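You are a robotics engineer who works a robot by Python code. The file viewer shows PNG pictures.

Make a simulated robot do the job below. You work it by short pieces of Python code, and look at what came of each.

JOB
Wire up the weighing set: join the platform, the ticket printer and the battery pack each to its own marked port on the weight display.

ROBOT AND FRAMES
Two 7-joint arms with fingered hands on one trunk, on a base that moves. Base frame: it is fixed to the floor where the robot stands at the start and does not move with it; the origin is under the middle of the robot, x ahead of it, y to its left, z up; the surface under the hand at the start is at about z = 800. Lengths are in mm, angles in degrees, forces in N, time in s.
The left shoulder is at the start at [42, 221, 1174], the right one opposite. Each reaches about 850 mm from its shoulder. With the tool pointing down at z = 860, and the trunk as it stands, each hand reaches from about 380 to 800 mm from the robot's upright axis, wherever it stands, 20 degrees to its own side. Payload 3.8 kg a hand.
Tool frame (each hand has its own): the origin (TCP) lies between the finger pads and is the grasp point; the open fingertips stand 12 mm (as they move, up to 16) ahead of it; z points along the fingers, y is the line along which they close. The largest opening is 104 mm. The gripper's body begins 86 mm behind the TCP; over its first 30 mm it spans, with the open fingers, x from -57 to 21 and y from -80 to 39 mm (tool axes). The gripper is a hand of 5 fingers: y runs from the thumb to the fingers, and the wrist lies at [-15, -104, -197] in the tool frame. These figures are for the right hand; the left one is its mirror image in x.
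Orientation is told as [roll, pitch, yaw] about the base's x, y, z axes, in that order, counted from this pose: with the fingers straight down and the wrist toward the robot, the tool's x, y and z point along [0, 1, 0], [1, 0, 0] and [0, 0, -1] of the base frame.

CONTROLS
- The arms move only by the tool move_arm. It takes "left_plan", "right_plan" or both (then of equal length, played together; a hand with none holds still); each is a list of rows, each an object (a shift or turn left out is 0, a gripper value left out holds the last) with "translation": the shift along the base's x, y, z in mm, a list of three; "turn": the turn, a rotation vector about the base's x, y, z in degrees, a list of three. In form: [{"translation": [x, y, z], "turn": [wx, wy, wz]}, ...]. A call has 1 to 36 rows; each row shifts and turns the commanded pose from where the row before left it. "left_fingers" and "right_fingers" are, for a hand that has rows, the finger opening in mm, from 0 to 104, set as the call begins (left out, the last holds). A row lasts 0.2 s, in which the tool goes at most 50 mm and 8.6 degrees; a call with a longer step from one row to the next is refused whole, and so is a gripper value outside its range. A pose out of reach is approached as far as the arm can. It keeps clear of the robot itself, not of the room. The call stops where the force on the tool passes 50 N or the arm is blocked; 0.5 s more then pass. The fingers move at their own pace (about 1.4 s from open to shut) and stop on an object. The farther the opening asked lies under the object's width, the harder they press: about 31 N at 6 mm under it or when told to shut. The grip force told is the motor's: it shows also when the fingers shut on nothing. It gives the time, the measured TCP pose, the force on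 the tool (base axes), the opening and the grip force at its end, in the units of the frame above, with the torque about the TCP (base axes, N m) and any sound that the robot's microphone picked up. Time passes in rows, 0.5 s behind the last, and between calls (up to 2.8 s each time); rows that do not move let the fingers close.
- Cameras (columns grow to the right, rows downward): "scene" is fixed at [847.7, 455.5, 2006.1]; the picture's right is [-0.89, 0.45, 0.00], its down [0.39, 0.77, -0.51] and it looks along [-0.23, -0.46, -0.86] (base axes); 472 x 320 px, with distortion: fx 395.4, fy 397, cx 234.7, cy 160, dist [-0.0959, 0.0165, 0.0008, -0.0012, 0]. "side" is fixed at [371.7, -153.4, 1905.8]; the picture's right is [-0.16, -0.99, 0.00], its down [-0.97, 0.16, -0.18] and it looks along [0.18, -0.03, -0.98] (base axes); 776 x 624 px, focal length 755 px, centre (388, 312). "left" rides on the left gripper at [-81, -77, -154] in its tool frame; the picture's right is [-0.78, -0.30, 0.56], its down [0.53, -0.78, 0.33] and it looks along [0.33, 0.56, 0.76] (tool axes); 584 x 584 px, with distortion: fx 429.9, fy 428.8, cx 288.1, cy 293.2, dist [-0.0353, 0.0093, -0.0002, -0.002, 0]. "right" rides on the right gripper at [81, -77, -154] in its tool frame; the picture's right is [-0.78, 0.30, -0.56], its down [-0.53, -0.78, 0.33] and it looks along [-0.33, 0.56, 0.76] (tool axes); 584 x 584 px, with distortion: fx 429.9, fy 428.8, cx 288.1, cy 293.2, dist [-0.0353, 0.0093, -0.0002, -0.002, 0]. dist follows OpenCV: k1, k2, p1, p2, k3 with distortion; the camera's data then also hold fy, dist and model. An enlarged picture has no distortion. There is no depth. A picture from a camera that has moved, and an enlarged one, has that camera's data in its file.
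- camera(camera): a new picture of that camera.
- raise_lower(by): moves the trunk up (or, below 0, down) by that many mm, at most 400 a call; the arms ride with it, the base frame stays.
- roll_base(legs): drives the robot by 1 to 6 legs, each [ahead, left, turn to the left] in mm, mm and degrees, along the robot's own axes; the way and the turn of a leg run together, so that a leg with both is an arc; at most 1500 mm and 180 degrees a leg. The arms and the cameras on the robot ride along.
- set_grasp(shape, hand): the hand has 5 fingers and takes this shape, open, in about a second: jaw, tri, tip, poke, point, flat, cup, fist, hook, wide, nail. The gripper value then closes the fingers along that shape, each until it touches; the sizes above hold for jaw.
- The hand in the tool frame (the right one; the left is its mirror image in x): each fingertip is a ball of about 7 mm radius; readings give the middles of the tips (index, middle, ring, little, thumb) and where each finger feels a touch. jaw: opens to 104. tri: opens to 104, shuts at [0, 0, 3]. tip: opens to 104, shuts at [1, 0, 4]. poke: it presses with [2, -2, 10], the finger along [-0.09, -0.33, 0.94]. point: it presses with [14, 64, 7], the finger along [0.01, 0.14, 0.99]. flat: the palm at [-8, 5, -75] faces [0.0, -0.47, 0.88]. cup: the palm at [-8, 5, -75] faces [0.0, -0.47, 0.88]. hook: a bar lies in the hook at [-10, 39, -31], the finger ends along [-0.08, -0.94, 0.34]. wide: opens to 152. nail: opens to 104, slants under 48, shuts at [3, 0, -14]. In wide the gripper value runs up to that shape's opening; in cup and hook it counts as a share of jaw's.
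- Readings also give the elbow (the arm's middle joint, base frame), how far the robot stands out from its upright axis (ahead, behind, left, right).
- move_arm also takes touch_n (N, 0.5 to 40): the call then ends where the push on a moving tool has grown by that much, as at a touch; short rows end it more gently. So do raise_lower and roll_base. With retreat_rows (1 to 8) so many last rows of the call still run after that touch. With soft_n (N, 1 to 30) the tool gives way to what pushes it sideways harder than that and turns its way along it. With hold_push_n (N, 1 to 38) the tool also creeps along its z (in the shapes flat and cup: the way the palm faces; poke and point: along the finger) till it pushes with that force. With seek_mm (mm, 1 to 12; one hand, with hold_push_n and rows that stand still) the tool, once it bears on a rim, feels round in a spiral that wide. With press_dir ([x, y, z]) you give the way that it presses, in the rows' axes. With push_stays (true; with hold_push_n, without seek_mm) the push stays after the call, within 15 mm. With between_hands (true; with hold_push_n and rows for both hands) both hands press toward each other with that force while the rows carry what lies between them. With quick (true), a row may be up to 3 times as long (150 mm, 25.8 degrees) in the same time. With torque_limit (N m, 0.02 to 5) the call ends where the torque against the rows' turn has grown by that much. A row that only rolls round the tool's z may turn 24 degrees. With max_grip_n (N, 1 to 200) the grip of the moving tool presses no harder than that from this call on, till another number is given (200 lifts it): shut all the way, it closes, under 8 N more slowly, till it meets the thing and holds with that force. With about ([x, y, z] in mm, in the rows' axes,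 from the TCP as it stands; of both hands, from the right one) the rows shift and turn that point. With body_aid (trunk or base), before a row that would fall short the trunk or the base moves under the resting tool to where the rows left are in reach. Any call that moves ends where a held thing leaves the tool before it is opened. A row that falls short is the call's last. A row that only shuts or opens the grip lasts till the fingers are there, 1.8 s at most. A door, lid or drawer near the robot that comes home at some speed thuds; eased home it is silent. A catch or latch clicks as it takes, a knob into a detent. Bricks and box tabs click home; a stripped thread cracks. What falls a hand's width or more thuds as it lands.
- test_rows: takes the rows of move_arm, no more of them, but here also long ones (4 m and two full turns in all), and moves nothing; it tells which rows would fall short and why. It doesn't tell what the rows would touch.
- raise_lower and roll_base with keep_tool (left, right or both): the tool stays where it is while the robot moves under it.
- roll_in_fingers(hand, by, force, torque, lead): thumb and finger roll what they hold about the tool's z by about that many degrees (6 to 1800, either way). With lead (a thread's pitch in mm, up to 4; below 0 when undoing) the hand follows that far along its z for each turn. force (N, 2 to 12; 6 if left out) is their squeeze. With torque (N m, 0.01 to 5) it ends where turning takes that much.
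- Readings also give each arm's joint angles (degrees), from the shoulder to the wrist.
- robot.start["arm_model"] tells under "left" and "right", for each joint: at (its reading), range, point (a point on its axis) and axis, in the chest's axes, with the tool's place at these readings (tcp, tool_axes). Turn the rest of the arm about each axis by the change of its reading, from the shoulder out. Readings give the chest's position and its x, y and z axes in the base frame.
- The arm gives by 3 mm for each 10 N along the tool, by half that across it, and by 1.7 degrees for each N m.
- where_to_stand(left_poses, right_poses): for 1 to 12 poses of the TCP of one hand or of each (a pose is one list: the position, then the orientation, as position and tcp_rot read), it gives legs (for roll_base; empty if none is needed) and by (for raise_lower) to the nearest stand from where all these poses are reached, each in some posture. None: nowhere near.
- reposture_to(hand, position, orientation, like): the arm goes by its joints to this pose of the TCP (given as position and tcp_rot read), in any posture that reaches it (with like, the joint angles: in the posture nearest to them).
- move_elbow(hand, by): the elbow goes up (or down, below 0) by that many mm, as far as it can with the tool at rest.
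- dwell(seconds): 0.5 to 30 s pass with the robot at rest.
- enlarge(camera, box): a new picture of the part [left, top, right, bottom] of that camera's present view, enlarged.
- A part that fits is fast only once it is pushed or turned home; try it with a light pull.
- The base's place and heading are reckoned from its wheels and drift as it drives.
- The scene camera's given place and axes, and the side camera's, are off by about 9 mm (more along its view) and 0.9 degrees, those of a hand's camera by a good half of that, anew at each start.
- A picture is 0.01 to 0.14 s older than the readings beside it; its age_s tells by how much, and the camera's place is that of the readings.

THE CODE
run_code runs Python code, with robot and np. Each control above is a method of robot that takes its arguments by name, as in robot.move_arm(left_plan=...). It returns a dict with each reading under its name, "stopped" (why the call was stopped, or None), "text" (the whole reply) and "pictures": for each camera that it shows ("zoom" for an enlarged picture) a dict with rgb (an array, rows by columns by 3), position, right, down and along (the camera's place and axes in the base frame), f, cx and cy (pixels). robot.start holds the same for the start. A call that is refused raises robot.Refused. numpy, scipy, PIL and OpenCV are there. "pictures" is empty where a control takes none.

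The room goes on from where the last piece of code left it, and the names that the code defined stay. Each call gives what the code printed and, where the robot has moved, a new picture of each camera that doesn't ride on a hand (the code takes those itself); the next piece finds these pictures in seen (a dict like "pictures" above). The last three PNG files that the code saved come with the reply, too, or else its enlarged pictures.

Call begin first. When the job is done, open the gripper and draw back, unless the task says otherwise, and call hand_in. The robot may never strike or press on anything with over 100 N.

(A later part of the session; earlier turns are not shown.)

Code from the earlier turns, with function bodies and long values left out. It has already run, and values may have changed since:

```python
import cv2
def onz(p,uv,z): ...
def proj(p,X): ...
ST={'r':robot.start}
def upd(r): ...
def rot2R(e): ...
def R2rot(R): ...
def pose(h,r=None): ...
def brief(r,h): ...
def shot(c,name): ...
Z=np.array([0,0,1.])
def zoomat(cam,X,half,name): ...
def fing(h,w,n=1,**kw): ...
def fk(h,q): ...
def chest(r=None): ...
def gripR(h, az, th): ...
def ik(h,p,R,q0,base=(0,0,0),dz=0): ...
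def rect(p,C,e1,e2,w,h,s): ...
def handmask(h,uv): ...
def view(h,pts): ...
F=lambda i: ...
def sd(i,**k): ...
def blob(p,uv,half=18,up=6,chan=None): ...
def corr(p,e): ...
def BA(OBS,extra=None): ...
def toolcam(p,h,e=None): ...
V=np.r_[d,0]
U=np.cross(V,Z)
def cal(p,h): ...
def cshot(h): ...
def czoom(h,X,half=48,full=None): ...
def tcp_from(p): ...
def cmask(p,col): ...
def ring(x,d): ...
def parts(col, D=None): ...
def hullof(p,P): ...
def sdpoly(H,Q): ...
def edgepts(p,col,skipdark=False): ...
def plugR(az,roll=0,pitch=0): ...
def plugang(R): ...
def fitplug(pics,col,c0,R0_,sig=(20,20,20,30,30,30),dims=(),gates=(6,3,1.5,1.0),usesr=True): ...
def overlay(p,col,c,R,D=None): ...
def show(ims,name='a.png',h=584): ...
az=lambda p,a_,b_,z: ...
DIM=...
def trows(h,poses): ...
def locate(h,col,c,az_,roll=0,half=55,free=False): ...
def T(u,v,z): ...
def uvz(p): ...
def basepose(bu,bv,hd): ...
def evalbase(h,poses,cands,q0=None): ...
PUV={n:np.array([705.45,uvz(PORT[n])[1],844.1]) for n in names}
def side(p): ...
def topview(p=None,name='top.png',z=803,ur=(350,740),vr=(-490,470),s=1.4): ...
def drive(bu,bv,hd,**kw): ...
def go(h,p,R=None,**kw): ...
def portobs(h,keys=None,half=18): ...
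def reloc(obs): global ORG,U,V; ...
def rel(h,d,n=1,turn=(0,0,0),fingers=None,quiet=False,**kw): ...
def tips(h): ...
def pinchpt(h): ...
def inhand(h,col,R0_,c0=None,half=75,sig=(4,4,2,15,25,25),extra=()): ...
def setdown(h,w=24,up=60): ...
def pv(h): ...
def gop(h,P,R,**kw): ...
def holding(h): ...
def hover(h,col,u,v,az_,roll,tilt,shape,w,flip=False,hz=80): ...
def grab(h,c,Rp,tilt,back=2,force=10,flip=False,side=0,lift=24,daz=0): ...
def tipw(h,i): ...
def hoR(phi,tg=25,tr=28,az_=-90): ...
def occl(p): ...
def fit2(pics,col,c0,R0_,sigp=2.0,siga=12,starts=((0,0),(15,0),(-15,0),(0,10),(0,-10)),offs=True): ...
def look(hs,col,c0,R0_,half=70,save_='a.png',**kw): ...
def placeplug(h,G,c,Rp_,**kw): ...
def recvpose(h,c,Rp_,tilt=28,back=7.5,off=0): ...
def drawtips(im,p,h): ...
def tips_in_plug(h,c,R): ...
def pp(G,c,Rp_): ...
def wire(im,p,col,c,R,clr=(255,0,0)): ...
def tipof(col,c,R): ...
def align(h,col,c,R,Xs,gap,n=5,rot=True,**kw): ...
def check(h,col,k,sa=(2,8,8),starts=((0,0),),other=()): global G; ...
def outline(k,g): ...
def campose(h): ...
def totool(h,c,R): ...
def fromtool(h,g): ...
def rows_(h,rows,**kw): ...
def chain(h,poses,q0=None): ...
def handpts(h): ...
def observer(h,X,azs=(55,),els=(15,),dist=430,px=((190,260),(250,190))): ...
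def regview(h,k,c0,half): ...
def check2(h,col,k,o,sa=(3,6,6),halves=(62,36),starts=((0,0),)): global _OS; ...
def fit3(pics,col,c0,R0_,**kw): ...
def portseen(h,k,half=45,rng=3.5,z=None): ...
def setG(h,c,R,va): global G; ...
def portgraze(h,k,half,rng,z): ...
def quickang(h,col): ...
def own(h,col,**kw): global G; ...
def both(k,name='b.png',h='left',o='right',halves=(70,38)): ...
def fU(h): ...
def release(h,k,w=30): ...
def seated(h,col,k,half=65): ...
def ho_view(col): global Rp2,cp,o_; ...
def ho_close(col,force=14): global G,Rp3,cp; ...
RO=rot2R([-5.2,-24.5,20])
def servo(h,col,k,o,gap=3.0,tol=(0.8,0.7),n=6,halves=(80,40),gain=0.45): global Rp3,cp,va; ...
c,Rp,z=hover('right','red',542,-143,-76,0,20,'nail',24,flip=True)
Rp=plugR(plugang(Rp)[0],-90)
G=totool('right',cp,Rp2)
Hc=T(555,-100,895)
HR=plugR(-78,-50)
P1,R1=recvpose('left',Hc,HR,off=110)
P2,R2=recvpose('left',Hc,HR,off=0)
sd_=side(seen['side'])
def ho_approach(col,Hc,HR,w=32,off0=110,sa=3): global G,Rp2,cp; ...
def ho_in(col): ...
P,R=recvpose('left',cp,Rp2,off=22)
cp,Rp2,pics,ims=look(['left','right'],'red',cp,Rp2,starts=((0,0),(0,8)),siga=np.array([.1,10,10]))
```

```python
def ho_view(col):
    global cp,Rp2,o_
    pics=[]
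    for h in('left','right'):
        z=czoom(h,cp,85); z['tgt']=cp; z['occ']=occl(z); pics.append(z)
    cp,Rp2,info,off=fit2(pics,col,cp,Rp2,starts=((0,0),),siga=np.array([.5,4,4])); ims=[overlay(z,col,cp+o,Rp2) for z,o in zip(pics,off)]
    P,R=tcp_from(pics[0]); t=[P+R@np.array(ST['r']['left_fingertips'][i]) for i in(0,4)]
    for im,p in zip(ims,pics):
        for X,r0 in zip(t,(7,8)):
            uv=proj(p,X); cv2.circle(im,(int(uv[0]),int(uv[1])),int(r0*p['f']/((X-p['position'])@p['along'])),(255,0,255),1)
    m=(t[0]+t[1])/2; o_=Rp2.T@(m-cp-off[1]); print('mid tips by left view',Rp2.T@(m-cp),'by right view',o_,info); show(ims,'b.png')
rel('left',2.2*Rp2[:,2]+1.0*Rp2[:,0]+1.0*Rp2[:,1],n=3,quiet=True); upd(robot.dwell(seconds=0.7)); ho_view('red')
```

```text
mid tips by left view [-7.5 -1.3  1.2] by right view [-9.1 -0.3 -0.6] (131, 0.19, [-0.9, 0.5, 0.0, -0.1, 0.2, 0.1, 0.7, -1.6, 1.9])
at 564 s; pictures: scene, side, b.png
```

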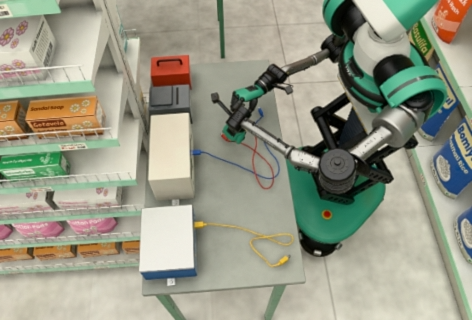

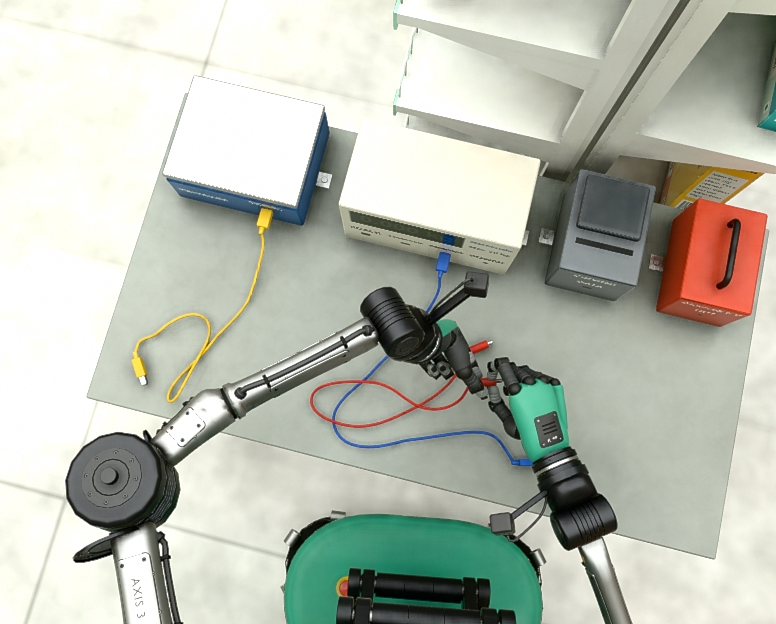

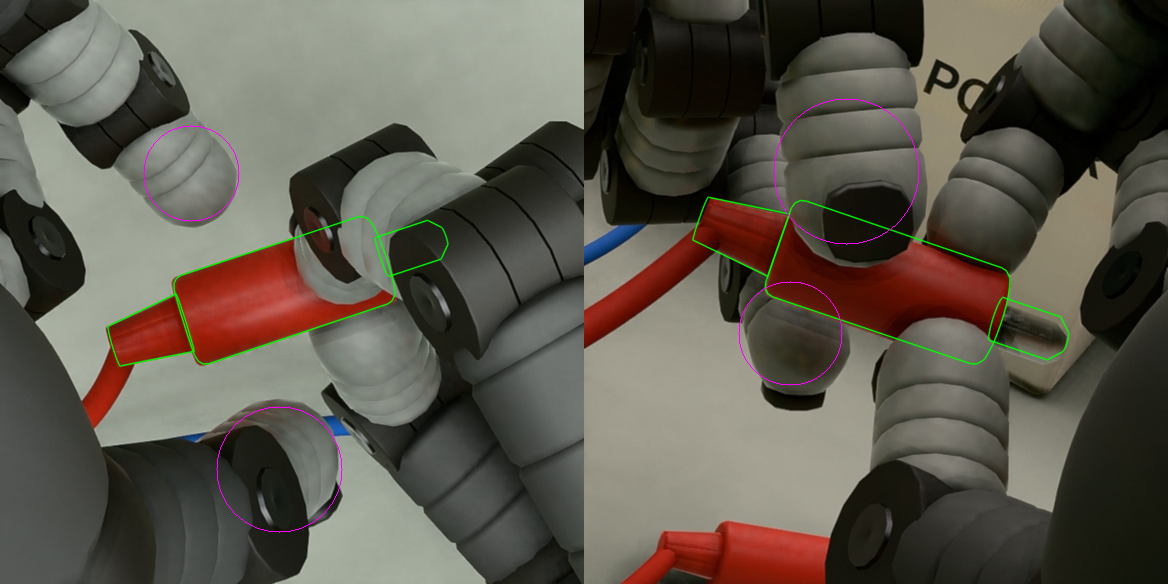

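```python
rel('left',1.6*Rp2[:,2],n=3,quiet=True); upd(robot.dwell(seconds=0.7)); ho_view('red')
```

```text
mid tips by left view [-7.  -0.7  1. ] by right view [-7.1  0.  -0.8] (129, 0.23, [1.6, -0.3, -0.1, -0.1, 0.1, -0.1, 0.9, -0.1, 1.7])
at 566 s; pictures: scene, side, b.png
```

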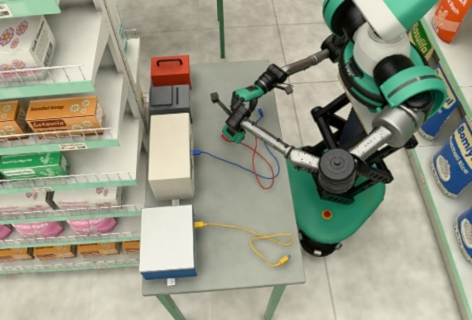

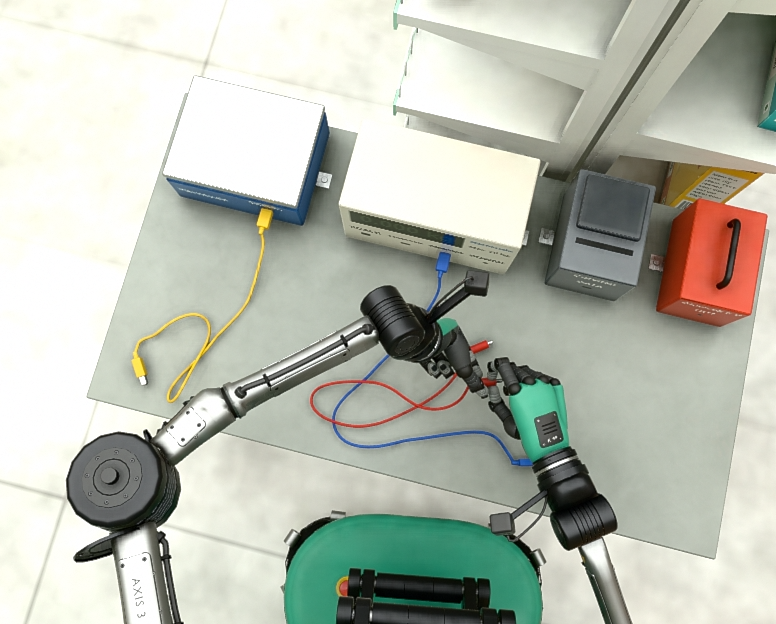

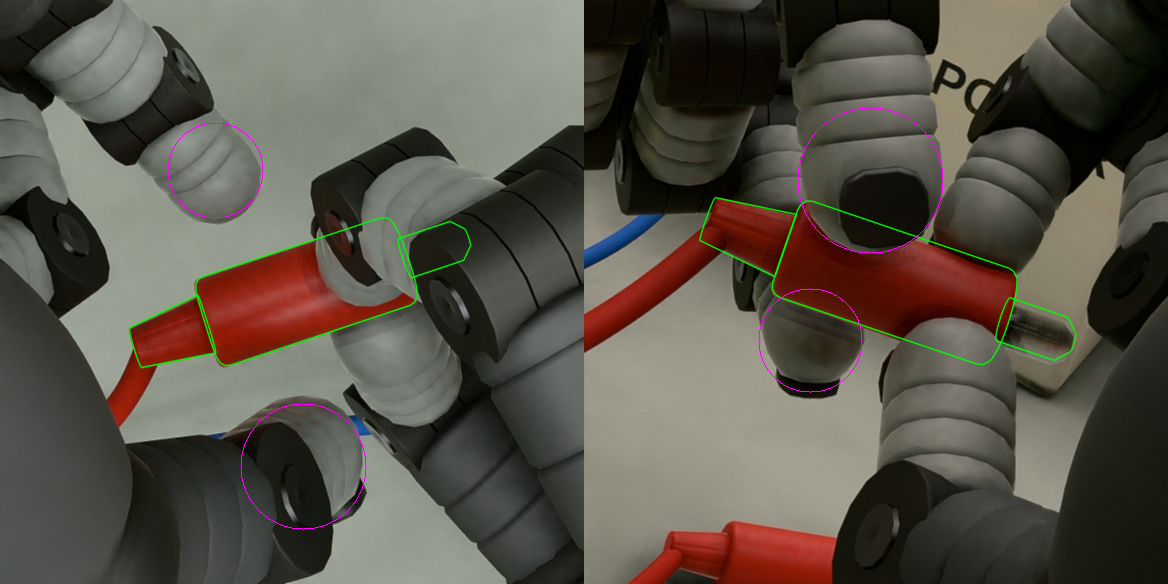

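```python
ho_close('red',force=14); tips('left')
```

```text
left t 568.6 pos [453.7, -286.7, 893.4] rot [-30.2, 51.0, -3.2] F [-0.7, -0.4, -0.2] T [0.03, 0.03, 0.01] w 10.2 g 14.4 J [84.7, 28.9, -90.0, 86.0, 99.3, -65.9, 83.5] stop: None
   left_touch [[-0.9, 6.8, 3.1], None, None, None, [0.3, -7.0, 3.1]]
   right_touch [[2.9, 4.9, -12.8], None, None, None, [1.6, -6.5, -13.5]]
left t 573.3 pos [453.8, -286.6, 893.6] rot [-30.2, 51.0, -3.2] F [0.3, 0.5, 0.4] T [0.01, -0.01, -0.02] w 10.2 g 13.9 J [84.7, 28.9, -90.0, 86.0, 99.3, -66.0, 83.5] stop: None
   left_touch [[-1.6, 5.6, 2.5], None, None, None, [0.0, -6.9, 2.9]]
seen [ 528.1 -101.2  891. ] [-70.5 -55.    0.3] (145, 0.17, [-0.2, -0.3, 0.0, -3.6, 1.7, 0.9, 2.1, 0.0, 0.9])
left tips in plug frame [-7.5 10.4  3.2] [ -9.3 -11.8   2.1] mid [-8.4 -0.7  2.7]
[-5.6 -0.3  7.6]
tips tool [[-0.8, 9.9, 3.5], [0.6, -12.3, 2.2]] world [533.7 -91.3 884.3] [520.2 -94.  901.8]
at 573 s; pictures: scene, side, a.png
```

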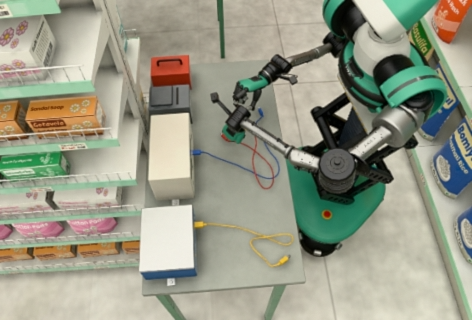

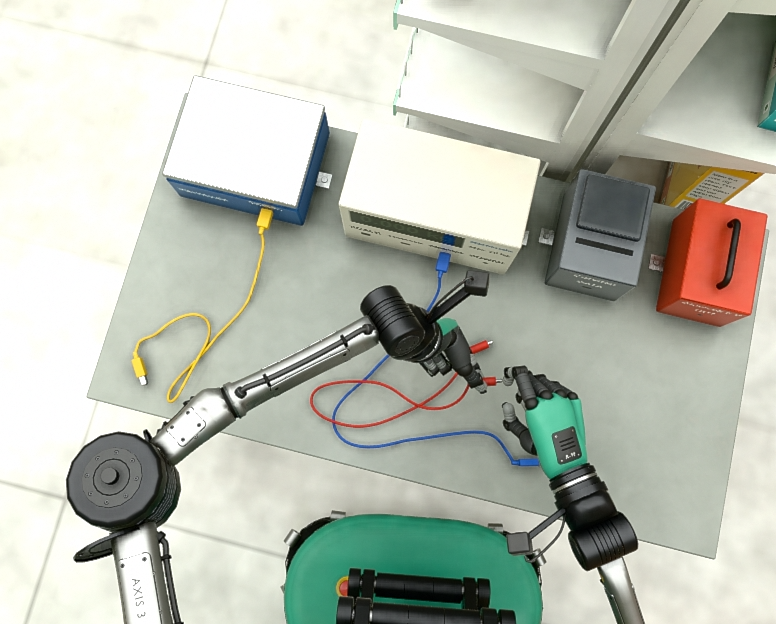

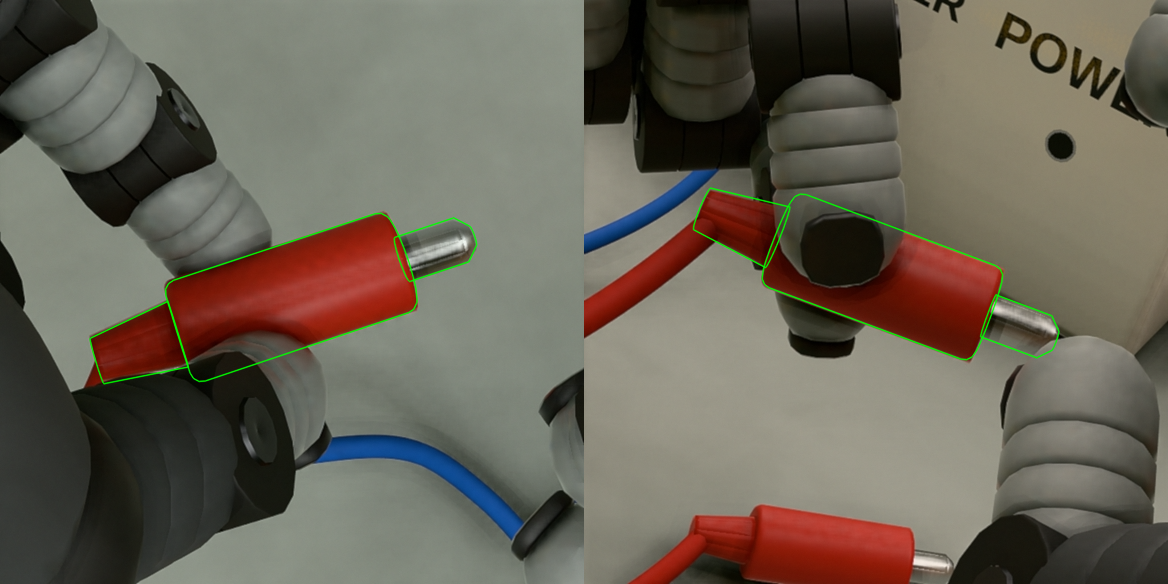

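```python
P,R=pose('right'); go('right',P-110*V+30*Z,quiet=True)
PO=T(570,-400,940); trows('right',[(PO,RO)]); go('right',PO,RO,step=25)
way=[(T(545,-80,895),plugR(-65,0)),(T(590,-60,890),plugR(-30,0)),(T(630,-66,865),plugR(0,0)),(T(665,-66,844),plugR(0,0))]
trows('left',[pp(G,*w) for w in way+[(T(695,-66,844),plugR(0,0))]]); chain('left',[pp(G,*w) for w in way+[(T(695,-66,844),plugR(0,0))]])
```

```text
right hand would fall short: row 2 (row 2: joint 1, 7 at its end (1 is at the shoulder); short by 77.0 mm and 13.0 degrees; another posture of the arm reaches the last pose; with body_aid the robot looks for a place from which the rows are in reach)
right fingertips at the last pose, as now bent (base frame): [[385.0, -581.0, 961.0], [352.0, -601.0, 983.0], [351.0, -618.0, 989.0], [351.0, -629.0, 996.0], [347.0, -595.0, 945.0]]
right t 575.6 pos [385.2, -511.2, 939.2] rot [4.6, -32.3, 10.9] F [0.2, 0.1, 0.1] T [-0.01, -0.03, 0.0] w 28.0 g 0.0 J [-67.7, 74.3, 51.8, 130.2, -114.0, 6.2, -170.1] stop: None
   left_touch [[-0.8, 6.5, 3.7], None, None, None, [0.0, -6.8, 3.0]]
!!! fell short by 78.1
every row is in reach
left fingertips at the last pose, as now bent (base frame): [[615.0, -316.0, 846.0], [573.0, -316.0, 895.0], [555.0, -312.0, 892.0], [543.0, -307.0, 890.0], [605.0, -336.0, 845.0]]
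left [541.4 -72.1 898.8] [ 50.8  33.  -67.1 120.7  12.5 -77.1 100.1] err 0.0 margin 23
left [582.5 -55.6 893.8] [ 34.7   4.6 -51.1 104.6 -21.7 -99.6 103. ] err 0.0 margin 15
left [621.3 -66.  868.8] [  45.4  -13.7  -50.9   70.3  -29.2 -109.8  128. ] err 0.0 margin 5
left [656.3 -66.  847.8] [  58.   -12.5  -63.    55.7   -9.3 -104.4  139.2] err 0.0 margin 10
left [686.3 -66.  847.8] [ 68.  -16.1 -73.   41.5   5.5 -97.3 143.7] err 0.0 margin 7
at 576 s; pictures: scene, side
```

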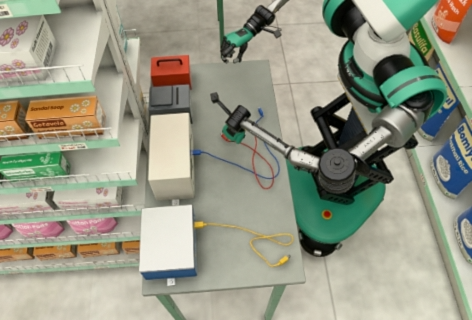

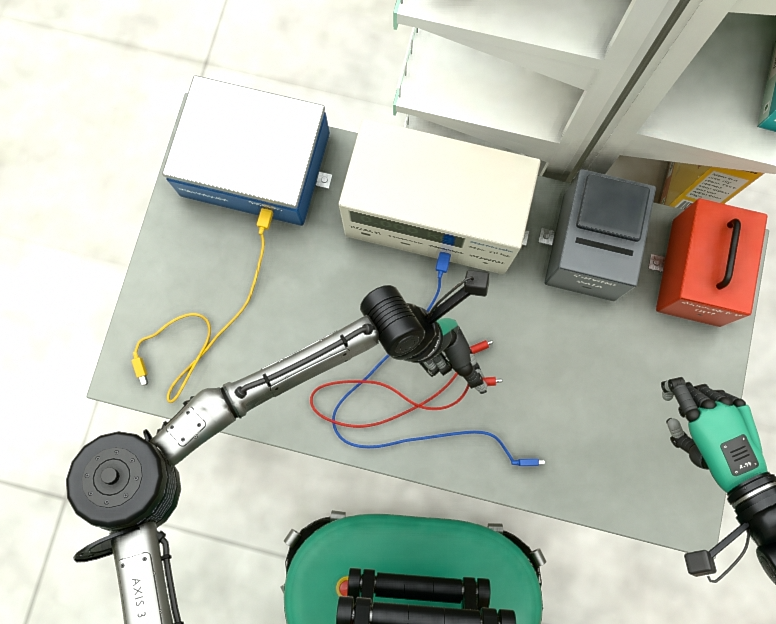

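```python
print(uvz(ST['r']['right_elbow']))
r=upd(robot.move_elbow(hand='right',by=150)); brief(r,'right'); print(uvz(r['right_elbow']))
trows('right',[(PO,RO)])
```

```text
[ 139.3 -628.  1141.7]
right t 576.1 pos [384.8, -511.3, 938.9] rot [4.6, -32.2, 10.8] F [-0.9, 0.1, 0.3] T [-0.03, -0.01, 0.01] w 28.0 g 0.0 J [-67.5, 74.2, 51.7, 130.3, -114.2, 6.3, -170.0] stop: None
   left_touch [[-0.8, 5.9, 2.9], None, None, None, [-0.8, -7.5, 3.8]]
[ 140.2 -628.1 1139.3]
right hand would fall short: row 1 (row 1: joint 1, 7 at its end (1 is at the shoulder); short by 76.0 mm and 12.0 degrees; another posture of the arm reaches the last pose; with body_aid the robot looks for a place from which the rows are in reach)
right fingertips at the last pose, as now bent (base frame): [[384.0, -583.0, 961.0], [351.0, -602.0, 984.0], [351.0, -620.0, 990.0], [351.0, -631.0, 997.0], [347.0, -596.0, 945.0]]
at 576 s; pictures: scene, side
```

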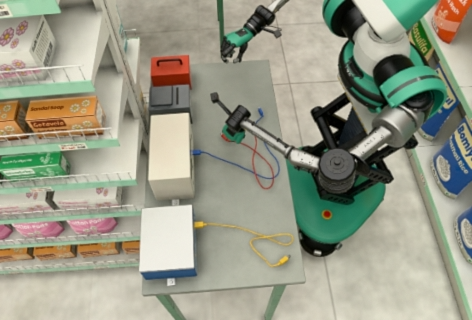

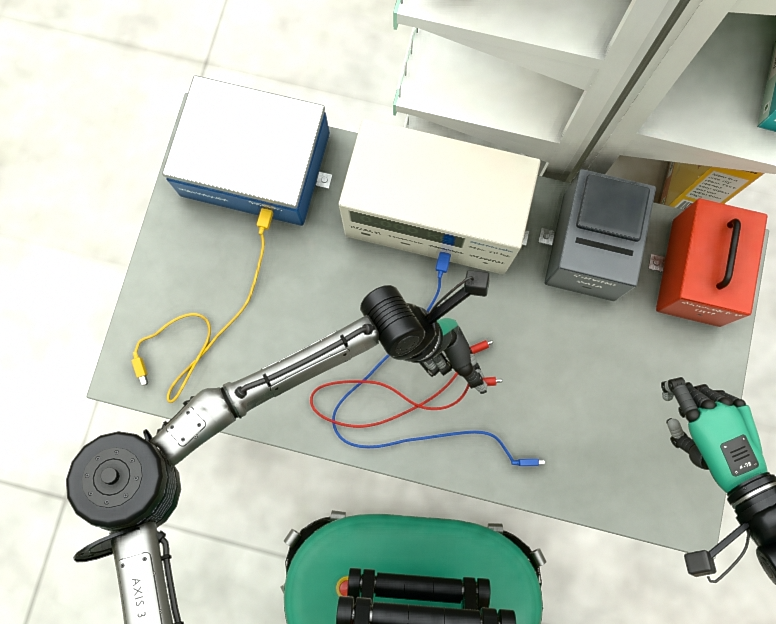

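```python
def jpath(h,q1):
    q0=np.array(ST['r'][h+'_joint angles']); c,C=chest(); pts=[]
    for s in np.linspace(0,1,21):
        p,R,el=fk(h,q0+(q1-q0)*s); P=c+C@p; R=C@R; pts+= [uvz(P+R@b_) for b_ in handpts(h)]
    pts=np.array(pts); print('hand box u,v,z',pts.min(0),pts.max(0))
RO2=rot2R([-5,-22,8]); PO=T(560,-400,950)
q,e,m,el=ik('right',PO,RO2,np.array([60,100,-75,125,-130,20,-130.]),ST['r']['robot x, y, heading']); print(q,e,m,uvz(el)); jpath('right',q)
```

```text
[  54.3  109.9  -70.1  130.6 -136.1    9.5 -138.9] 0.020737289784799634 13.371443255363232 [ 146.3 -625.5 1229.3]
hand box u,v,z [ 323.1 -557.   915.9] [ 614.2 -205.2 1162.6]
at 576 s; pictures: none, as the robot has not moved
```

```python
r=upd(robot.reposture_to(hand='right',position=PO.tolist(),orientation=R2rot(RO2).tolist(),like=q.tolist())); brief(r,'right')
upd(robot.set_grasp(shape='tip',hand='right')); fing('right',26)
for w in way:
    r=placeplug('left',G,*w,step=15,astep=5,quiet=True)
    if r['stopped']: break
brief(r,'left'); upd(robot.dwell(seconds=1.5))
cp,Rp3=own('left','red'); tips_in_plug('left',cp,Rp3)
cp,Rp3,va,vb=check2('left','red','POWER','right',halves=(85,42),sa=(.1,10,4),starts=((0,0),(6,0),(-6,0))); setG('left',cp,Rp3,va)
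```

```text
right t 580.2 pos [363.0, -585.2, 949.1] rot [-5.1, -21.8, 8.0] F [-1.2, 0.1, 0.1] T [-0.06, 0.0, -0.03] w 27.8 g 0.1 J [51.9, 109.7, -67.7, 130.0, -136.0, 9.3, -138.5] stop: None
   left_touch [[-0.8, 5.8, 3.7], None, None, None, [-0.4, -6.2, 3.0]]
left t 591.2 pos [581.4, -315.0, 849.4] rot [-29.7, -4.3, 67.5] F [0.7, -0.6, 0.1] T [-0.01, 0.02, -0.01] w 9.3 g 13.9 J [76.2, -9.8, -92.3, 53.7, 27.9, -101.1, 155.0] stop: None
   left_touch [[-1.2, 6.1, 3.4], None, None, None, [0.4, -5.8, 3.3]]
seen [664.8 -67.2 845.1] [-2.1  0.8 -0.5] (80, 0.11, [0.0, 0.3, -0.3, 0.6, 0.5, -2.2])
left tips in plug frame [-4.6 10.7  1.7] [ -5.8 -11.5   2.3] mid [-5.2 -0.4  2. ]
port POWER seen at [703.4 -66.5 844.1] score 4.64
port POWER seen at [705.5 -67.2 842.9] score 1.19
plug [-2.5  0.8 -0.5] ([60, 36], [0.14, 0.27], [0.3, 0.2, -0.4, -0.0, -0.0, -0.4]) tip - port [-15.4  -1.8   0.9]
at 593 s; pictures: scene, side, a.png
```

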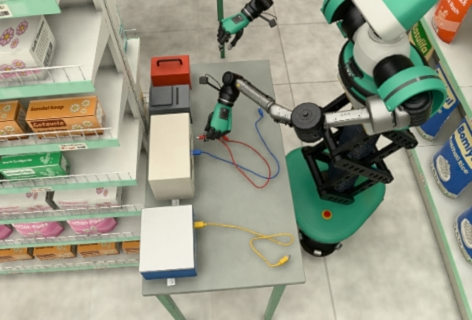

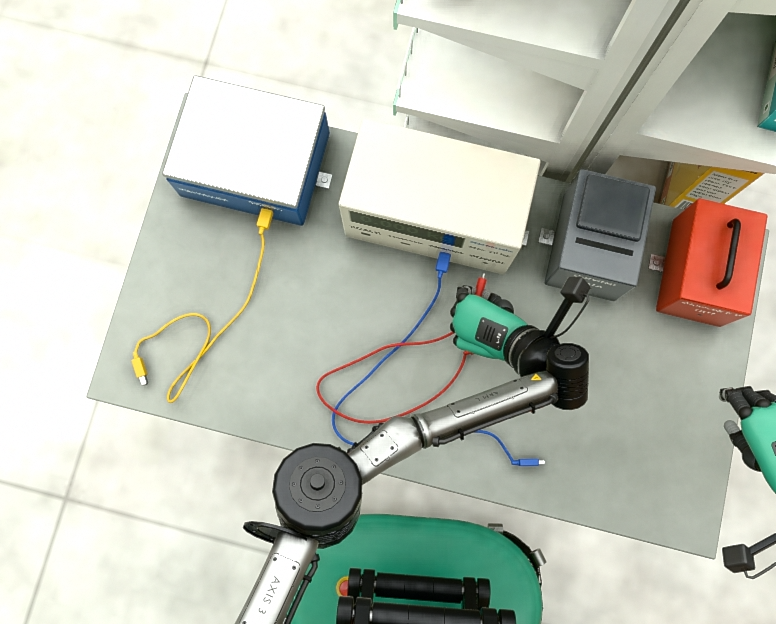

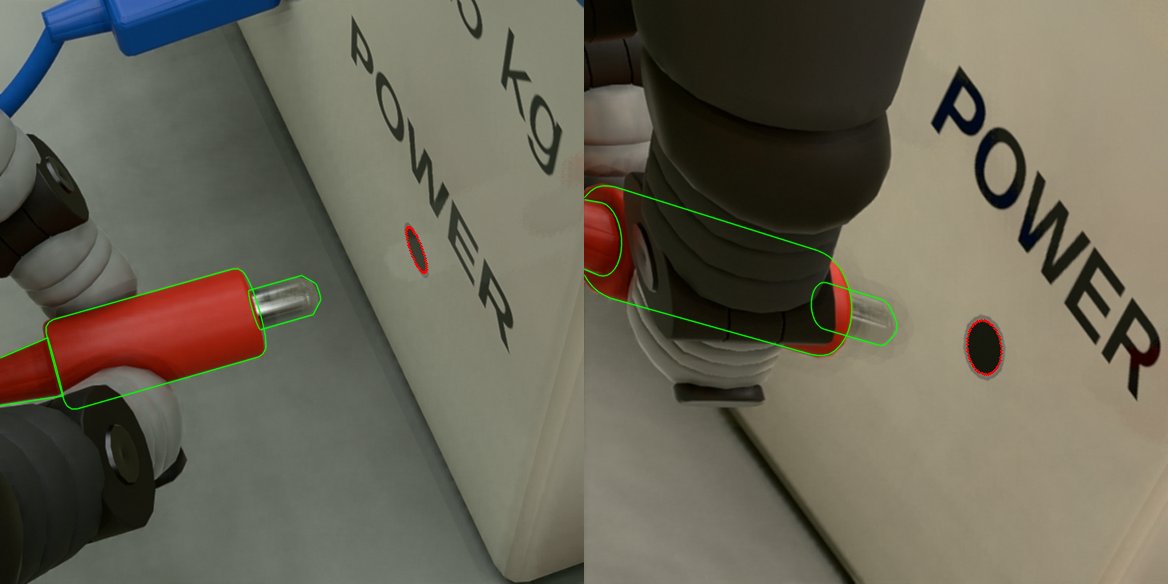

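```python
def servo(h,col,k,o,gap=3.0,tol=(0.8,0.7),n=7,halves=(80,42),gain=0.45):
    global cp,Rp3,va
    for i in range(n):
        cp,Rp3,va,vb=check2(h,col,k,o,halves=halves,sa=(.1 if col=='red' else 2,6,6)); setG(h,cp,Rp3,va)
        d=tipof(col,cp,Rp3)-T(*PUV[k]); d=np.array([d@U,d@V,d[2]])
        if abs(d[1])<tol[0] and abs(d[2])<tol[1] and d[0]>-gap-2: return d
        if max(abs(d[1]),abs(d[2]))>5: return None
        g=lambda e:e*gain if abs(e)<1.5 else np.sign(e)*(abs(e)-1.5*(1-gain))
        if i<n-1: rel(h,g(-gap-d[0])*U-g(d[1])*V-g(d[2])*Z,n=3,quiet=True); upd(robot.dwell(seconds=0.5))
    return None
def enter(col,k):
    align('left',col,cp,Rp3,T(*PUV[k]),6.0,n=8); upd(robot.dwell(seconds=1))
    d=servo('left',col,k,'right')
    if d is not None:
        p0=pose('left')[0]
        r=rows_('left',[U*1.0]*int(-d[0]+DIM[col]['TL']+1),touch_n=5); print('moved',uvz(pose('left')[0])-uvz(p0)); both(k)
enter('red','POWER')
```

```text
align shift [ 9.4  1.8 -0.9] turn [ 0.  -0.5  2.5]
port POWER seen at [704.3 -66.6 844.1] score 4.98
port POWER seen at [705.5 -67.2 842.9] score 1.15
plug [ 2.2  0.8 -3.4] ([75, 16], [0.12, 0.11], [-0.4, -0.0, 0.0, 0.0, 3.3, 1.9]) tip - port [-6.9  1.4 -2.6]
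port POWER seen at [702.4 -66.5 844.1] score 4.83
port POWER seen at [705.5 -67.1 843. ] score 1.14
plug [ 1.4  0.7 -2.1] ([64, 17], [0.12, 0.09], [0.2, 0.3, -0.7, 0.0, -1.4, -0.8]) tip - port [-4.7  1.  -0. ]
port POWER seen at [702.4 -66.6 844.1] score 3.91
port POWER seen at [705.5 -67.2 843. ] score 1.03
plug [ 2.   0.7 -3.2] ([73, 16], [0.12, 0.12], [-0.2, -0.5, 1.0, 0.0, 1.2, 0.7]) tip - port [-3.2  1.2 -0.6]
port POWER seen at [703.9 -66.5 844.1] score 2.88
port POWER seen at [705.5 -67.2 843. ] score 0.88
plug [ 1.5  0.8 -2.4] ([66, 16], [0.12, 0.13], [0.2, 0.5, -0.9, 0.0, -0.8, -0.6]) tip - port [-2.   0.5  0. ]
left t 603.3 pos [599.8, -322.4, 848.5] rot [-30.4, -4.3, 70.1] F [-0.2, 1.3, -0.3] T [-0.02, 0.04, 0.02] w 9.3 g 13.9 J [76.4, -16.1, -91.2, 40.6, 27.3, -97.2, 152.9] stop: stopped in row 11 (left hand): the force on the tool changed by as much as was asked; the commanded pose now lies on the row's line, as far along as the tool got
   left_touch [[-1.6, 6.1, 3.0], None, None, None, [0.1, -5.7, 3.3]]
moved [ 6.4 -0.7 -0.9]
at 603 s; pictures: scene, side, a.png, b.png
```

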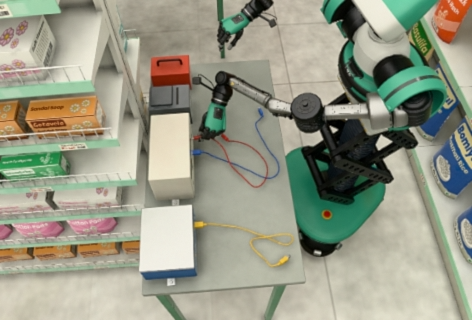

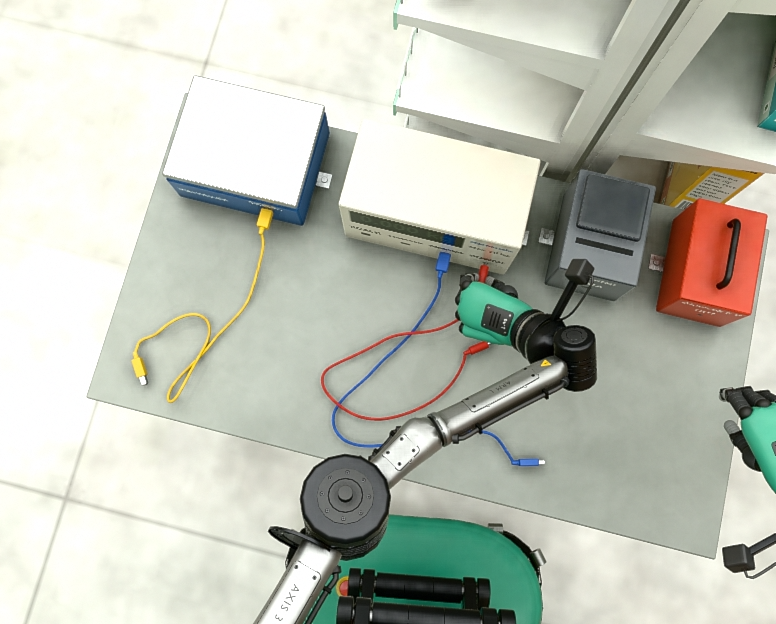

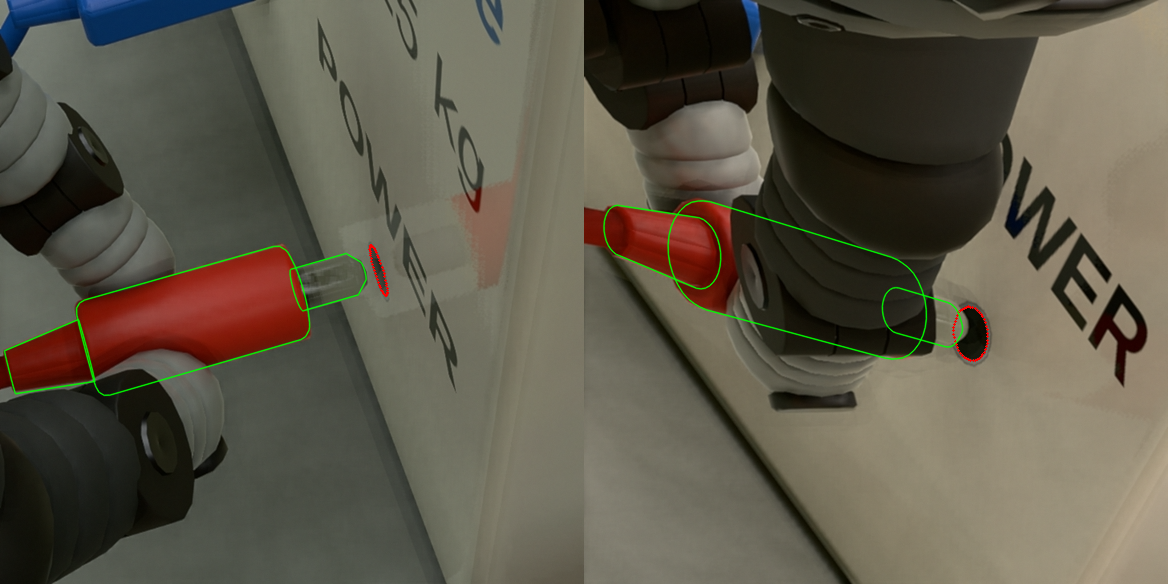

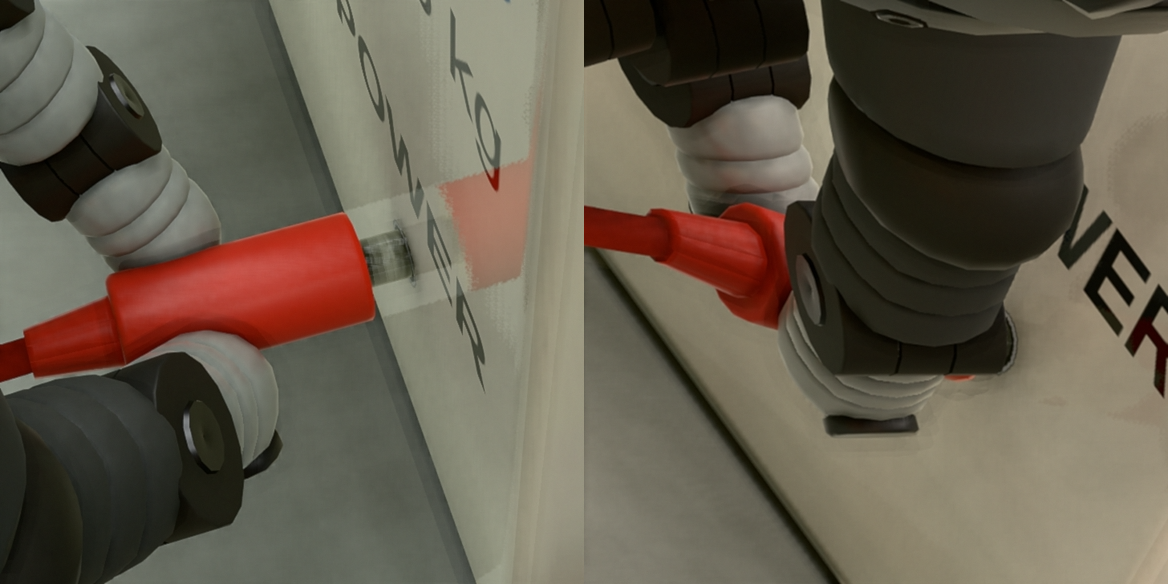

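```python
p0=pose('left')[0]
r=rows_('left',[-0.2*V+0.3*U]*2+[0*V]*2,left_fingers=0,max_grip_n=17)
r=rows_('left',[U*0.8]*15,touch_n=14); print('moved',uvz(pose('left')[0])-uvz(p0)); both('POWER')
```

```text
left t 604.4 pos [599.4, -322.2, 848.9] rot [-30.1, -4.1, 70.2] F [-2.1, 1.9, -1.2] T [0.01, 0.04, 0.06] w 9.0 g 16.7 J [76.4, -16.3, -91.1, 40.4, 27.4, -97.3, 152.8] stop: None
   left_touch [[-1.6, 6.7, 3.6], None, None, None, [-1.0, -6.6, 3.7]]
left t 607.8 pos [605.9, -326.2, 848.1] rot [-29.9, -4.2, 70.4] F [-13.2, 7.4, -0.5] T [0.0, 0.02, 0.04] w 8.7 g 16.9 J [76.4, -20.0, -90.8, 32.7, 27.2, -94.2, 150.7] stop: None
   left_touch [[-2.4, 6.8, 4.0], None, None, None, [0.0, -4.9, 3.7]]
   heard snap
moved [ 7.1 -1.2 -0.4]
at 608 s; pictures: scene, side, b.png
```

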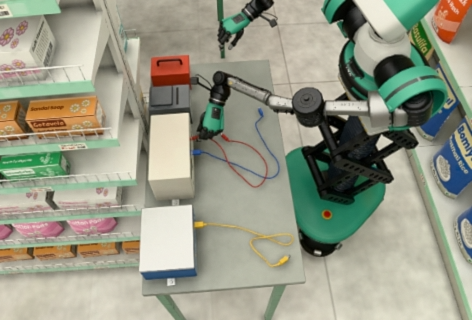

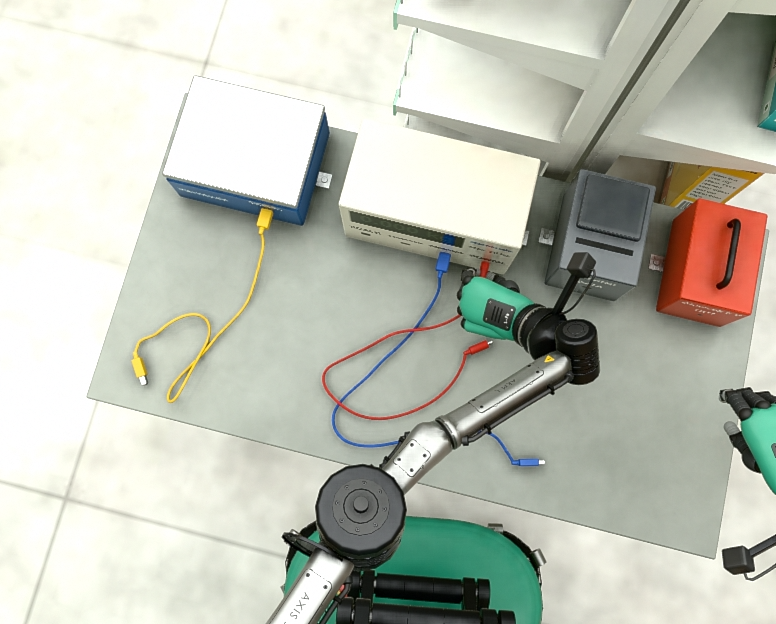

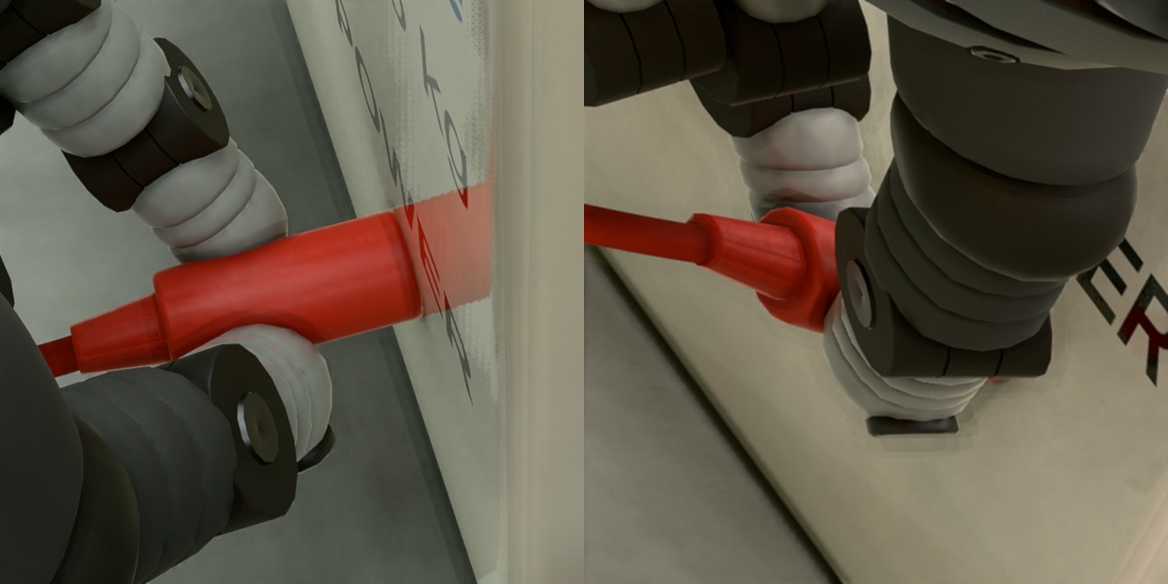

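```python
import inspect
print(brief(ST['r']) if False else ST['r']['text'][:1500])
```

```text
t: 607.8
left_position: [605.9, -326.2, 848.1]
left_tcp_rot: [-29.9, -4.2, 70.4]
left_contact_force: [-13.2, 7.4, -0.5]
left_ft_torque: [0.0, 0.02, 0.04]
left_grip_width: 8.7
left_grasp_force: 16.9
left_shape: tip
left_fingertips: [[-2.1, 9.9, 3.6], [7.2, -1.8, -58.8], [25.2, -3.5, -66.3], [36.5, -4.7, -71.3], [-0.2, -10.0, 1.7]]
left_touch: [[-2.4, 6.8, 4.0], -, -, -, [0.0, -4.9, 3.7]]
left_joint angles: [76.4, -20.0, -90.8, 32.7, 27.2, -94.2, 150.7]
left_elbow: [313.4, -115.4, 1082.2]
right_position: [361.6, -584.1, 950.9]
right_tcp_rot: [-5.2, -21.8, 8.2]
right_contact_force: [0.4, 0.2, 0.0]
right_ft_torque: [-0.03, -0.02, -0.01]
right_grip_width: 25.7
right_grasp_force: 0.1
right_shape: tip
right_fingertips: [[0.3, 20.3, 3.9], [-9.1, -4.7, -46.3], [-23.9, -6.9, -55.0], [-35.9, -8.4, -61.2], [-0.4, -20.7, 3.3]]
right_joint angles: [51.8, 109.8, -67.6, 130.1, -135.9, 9.3, -138.5]
right_elbow: [-103.8, -634.8, 1234.8]
left joints allow a turn about the tool's z of: [230.0, 0.0]
trunk travel left (down, up): [-249.0, 208.0]
robot x, y, heading: [11.9, -141.9, -13.0]
stands out: [637.0, 354.0, 328.0, 571.0]
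chest position: [11.2, -140.5, 1176.8]
chest axes: [[0.9683, -0.223, -0.1123], [0.2244, 0.9745, -0.0005], [0.1095, -0.0247, 0.9937]]
heard: snap
at 608 s; pictures: none, as the robot has not moved
```

```python
def release2(h,k,w=30,pull=2.0,push=7):
    for i in range(14):
        f=fU(h)
        if f>pull: break
        rel(h,-U*(2.0 if f<-6 else 0.8),n=2,quiet=True); upd(robot.dwell(seconds=0.5))
    print('pull',round(fU(h),1),'pinch',uvz(pinchpt(h)),ST['r'].get('heard'))
    both(k,'pull.png')
    r=rows_(h,[U*0.7]*10,touch_n=push); print('push',round(fU(h),1),'pinch',uvz(pinchpt(h)))
    for i in range(8):
        f=fU(h)
        if f>-2.0: break
        rel(h,-U*(1.2 if f<-5 else 0.6),n=2,quiet=True); upd(robot.dwell(seconds=0.5))
    print('rest',round(fU(h),1),'pinch',uvz(pinchpt(h)))
    r=rel(h,[0,0,0],n=3,fingers=w,quiet=True)
    R=pose(h)[1]; r=rel(h,-R[:,2]*30,n=5,quiet=True); upd(robot.dwell(seconds=0.5))
release2('left','POWER')
both('POWER')
```

```text
pull 2.5 pinch [684.9 -68.8 845.7] None
left t 617.4 pos [603.9, -324.7, 849.7] rot [-30.2, -4.2, 70.2] F [-2.9, 2.9, -0.9] T [-0.02, 0.02, -0.01] w 8.8 g 17.4 J [76.2, -18.3, -90.5, 36.1, 26.7, -95.4, 151.6] stop: stopped in row 9 (left hand): the force on the tool changed by as much as was asked; the commanded pose now lies on the row's line, as far along as the tool got
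   left_touch [[-2.0, 5.3, 3.2], None, None, None, [-0.7, -5.9, 3.7]]
push -3.8 pinch [684.5 -67.8 846.7]
rest -1.6 pinch [685.  -67.6 847.5]
at 622 s; pictures: scene, side, pull.png, b.png
```

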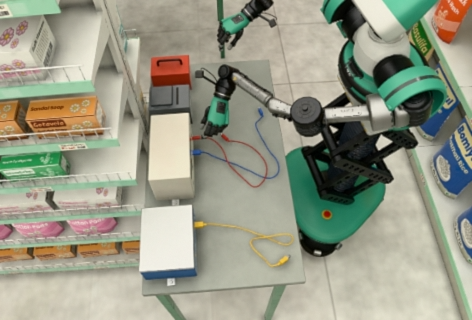

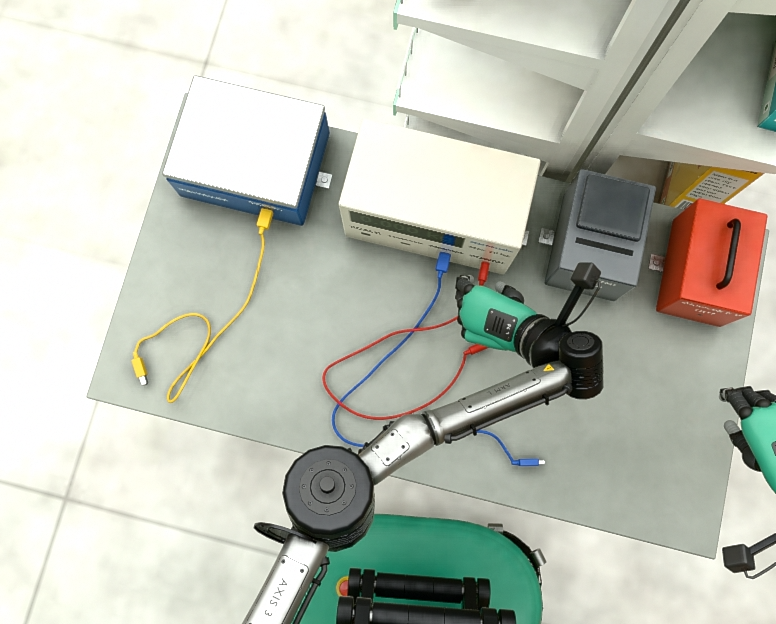

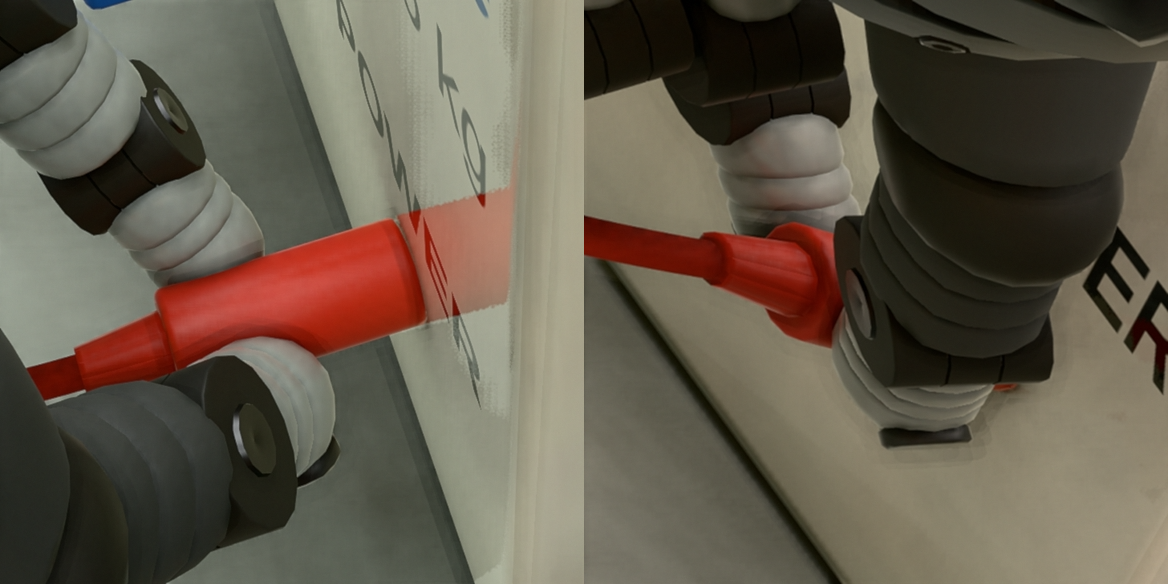

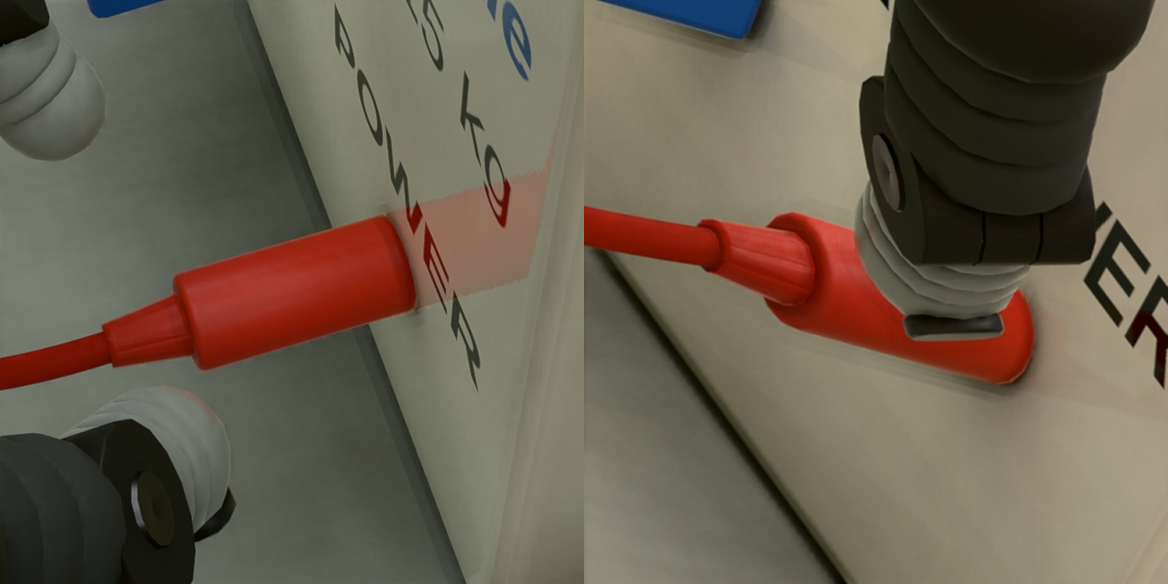

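```python
rel('left',-45*U+45*Z,n=4)
print(uvz(pose('left')[0]))
```

```text
left t 623.8 pos [546.7, -305.3, 918.1] rot [-30.3, -4.2, 70.1] F [-1.2, 0.5, -0.6] T [-0.03, -0.01, -0.02] w 30.5 g 0.0 J [80.6, -4.6, -87.5, 70.3, 30.5, -115.4, 157.6] stop: None
[621.9 -71.9 918.1]
at 624 s; pictures: scene, side
```

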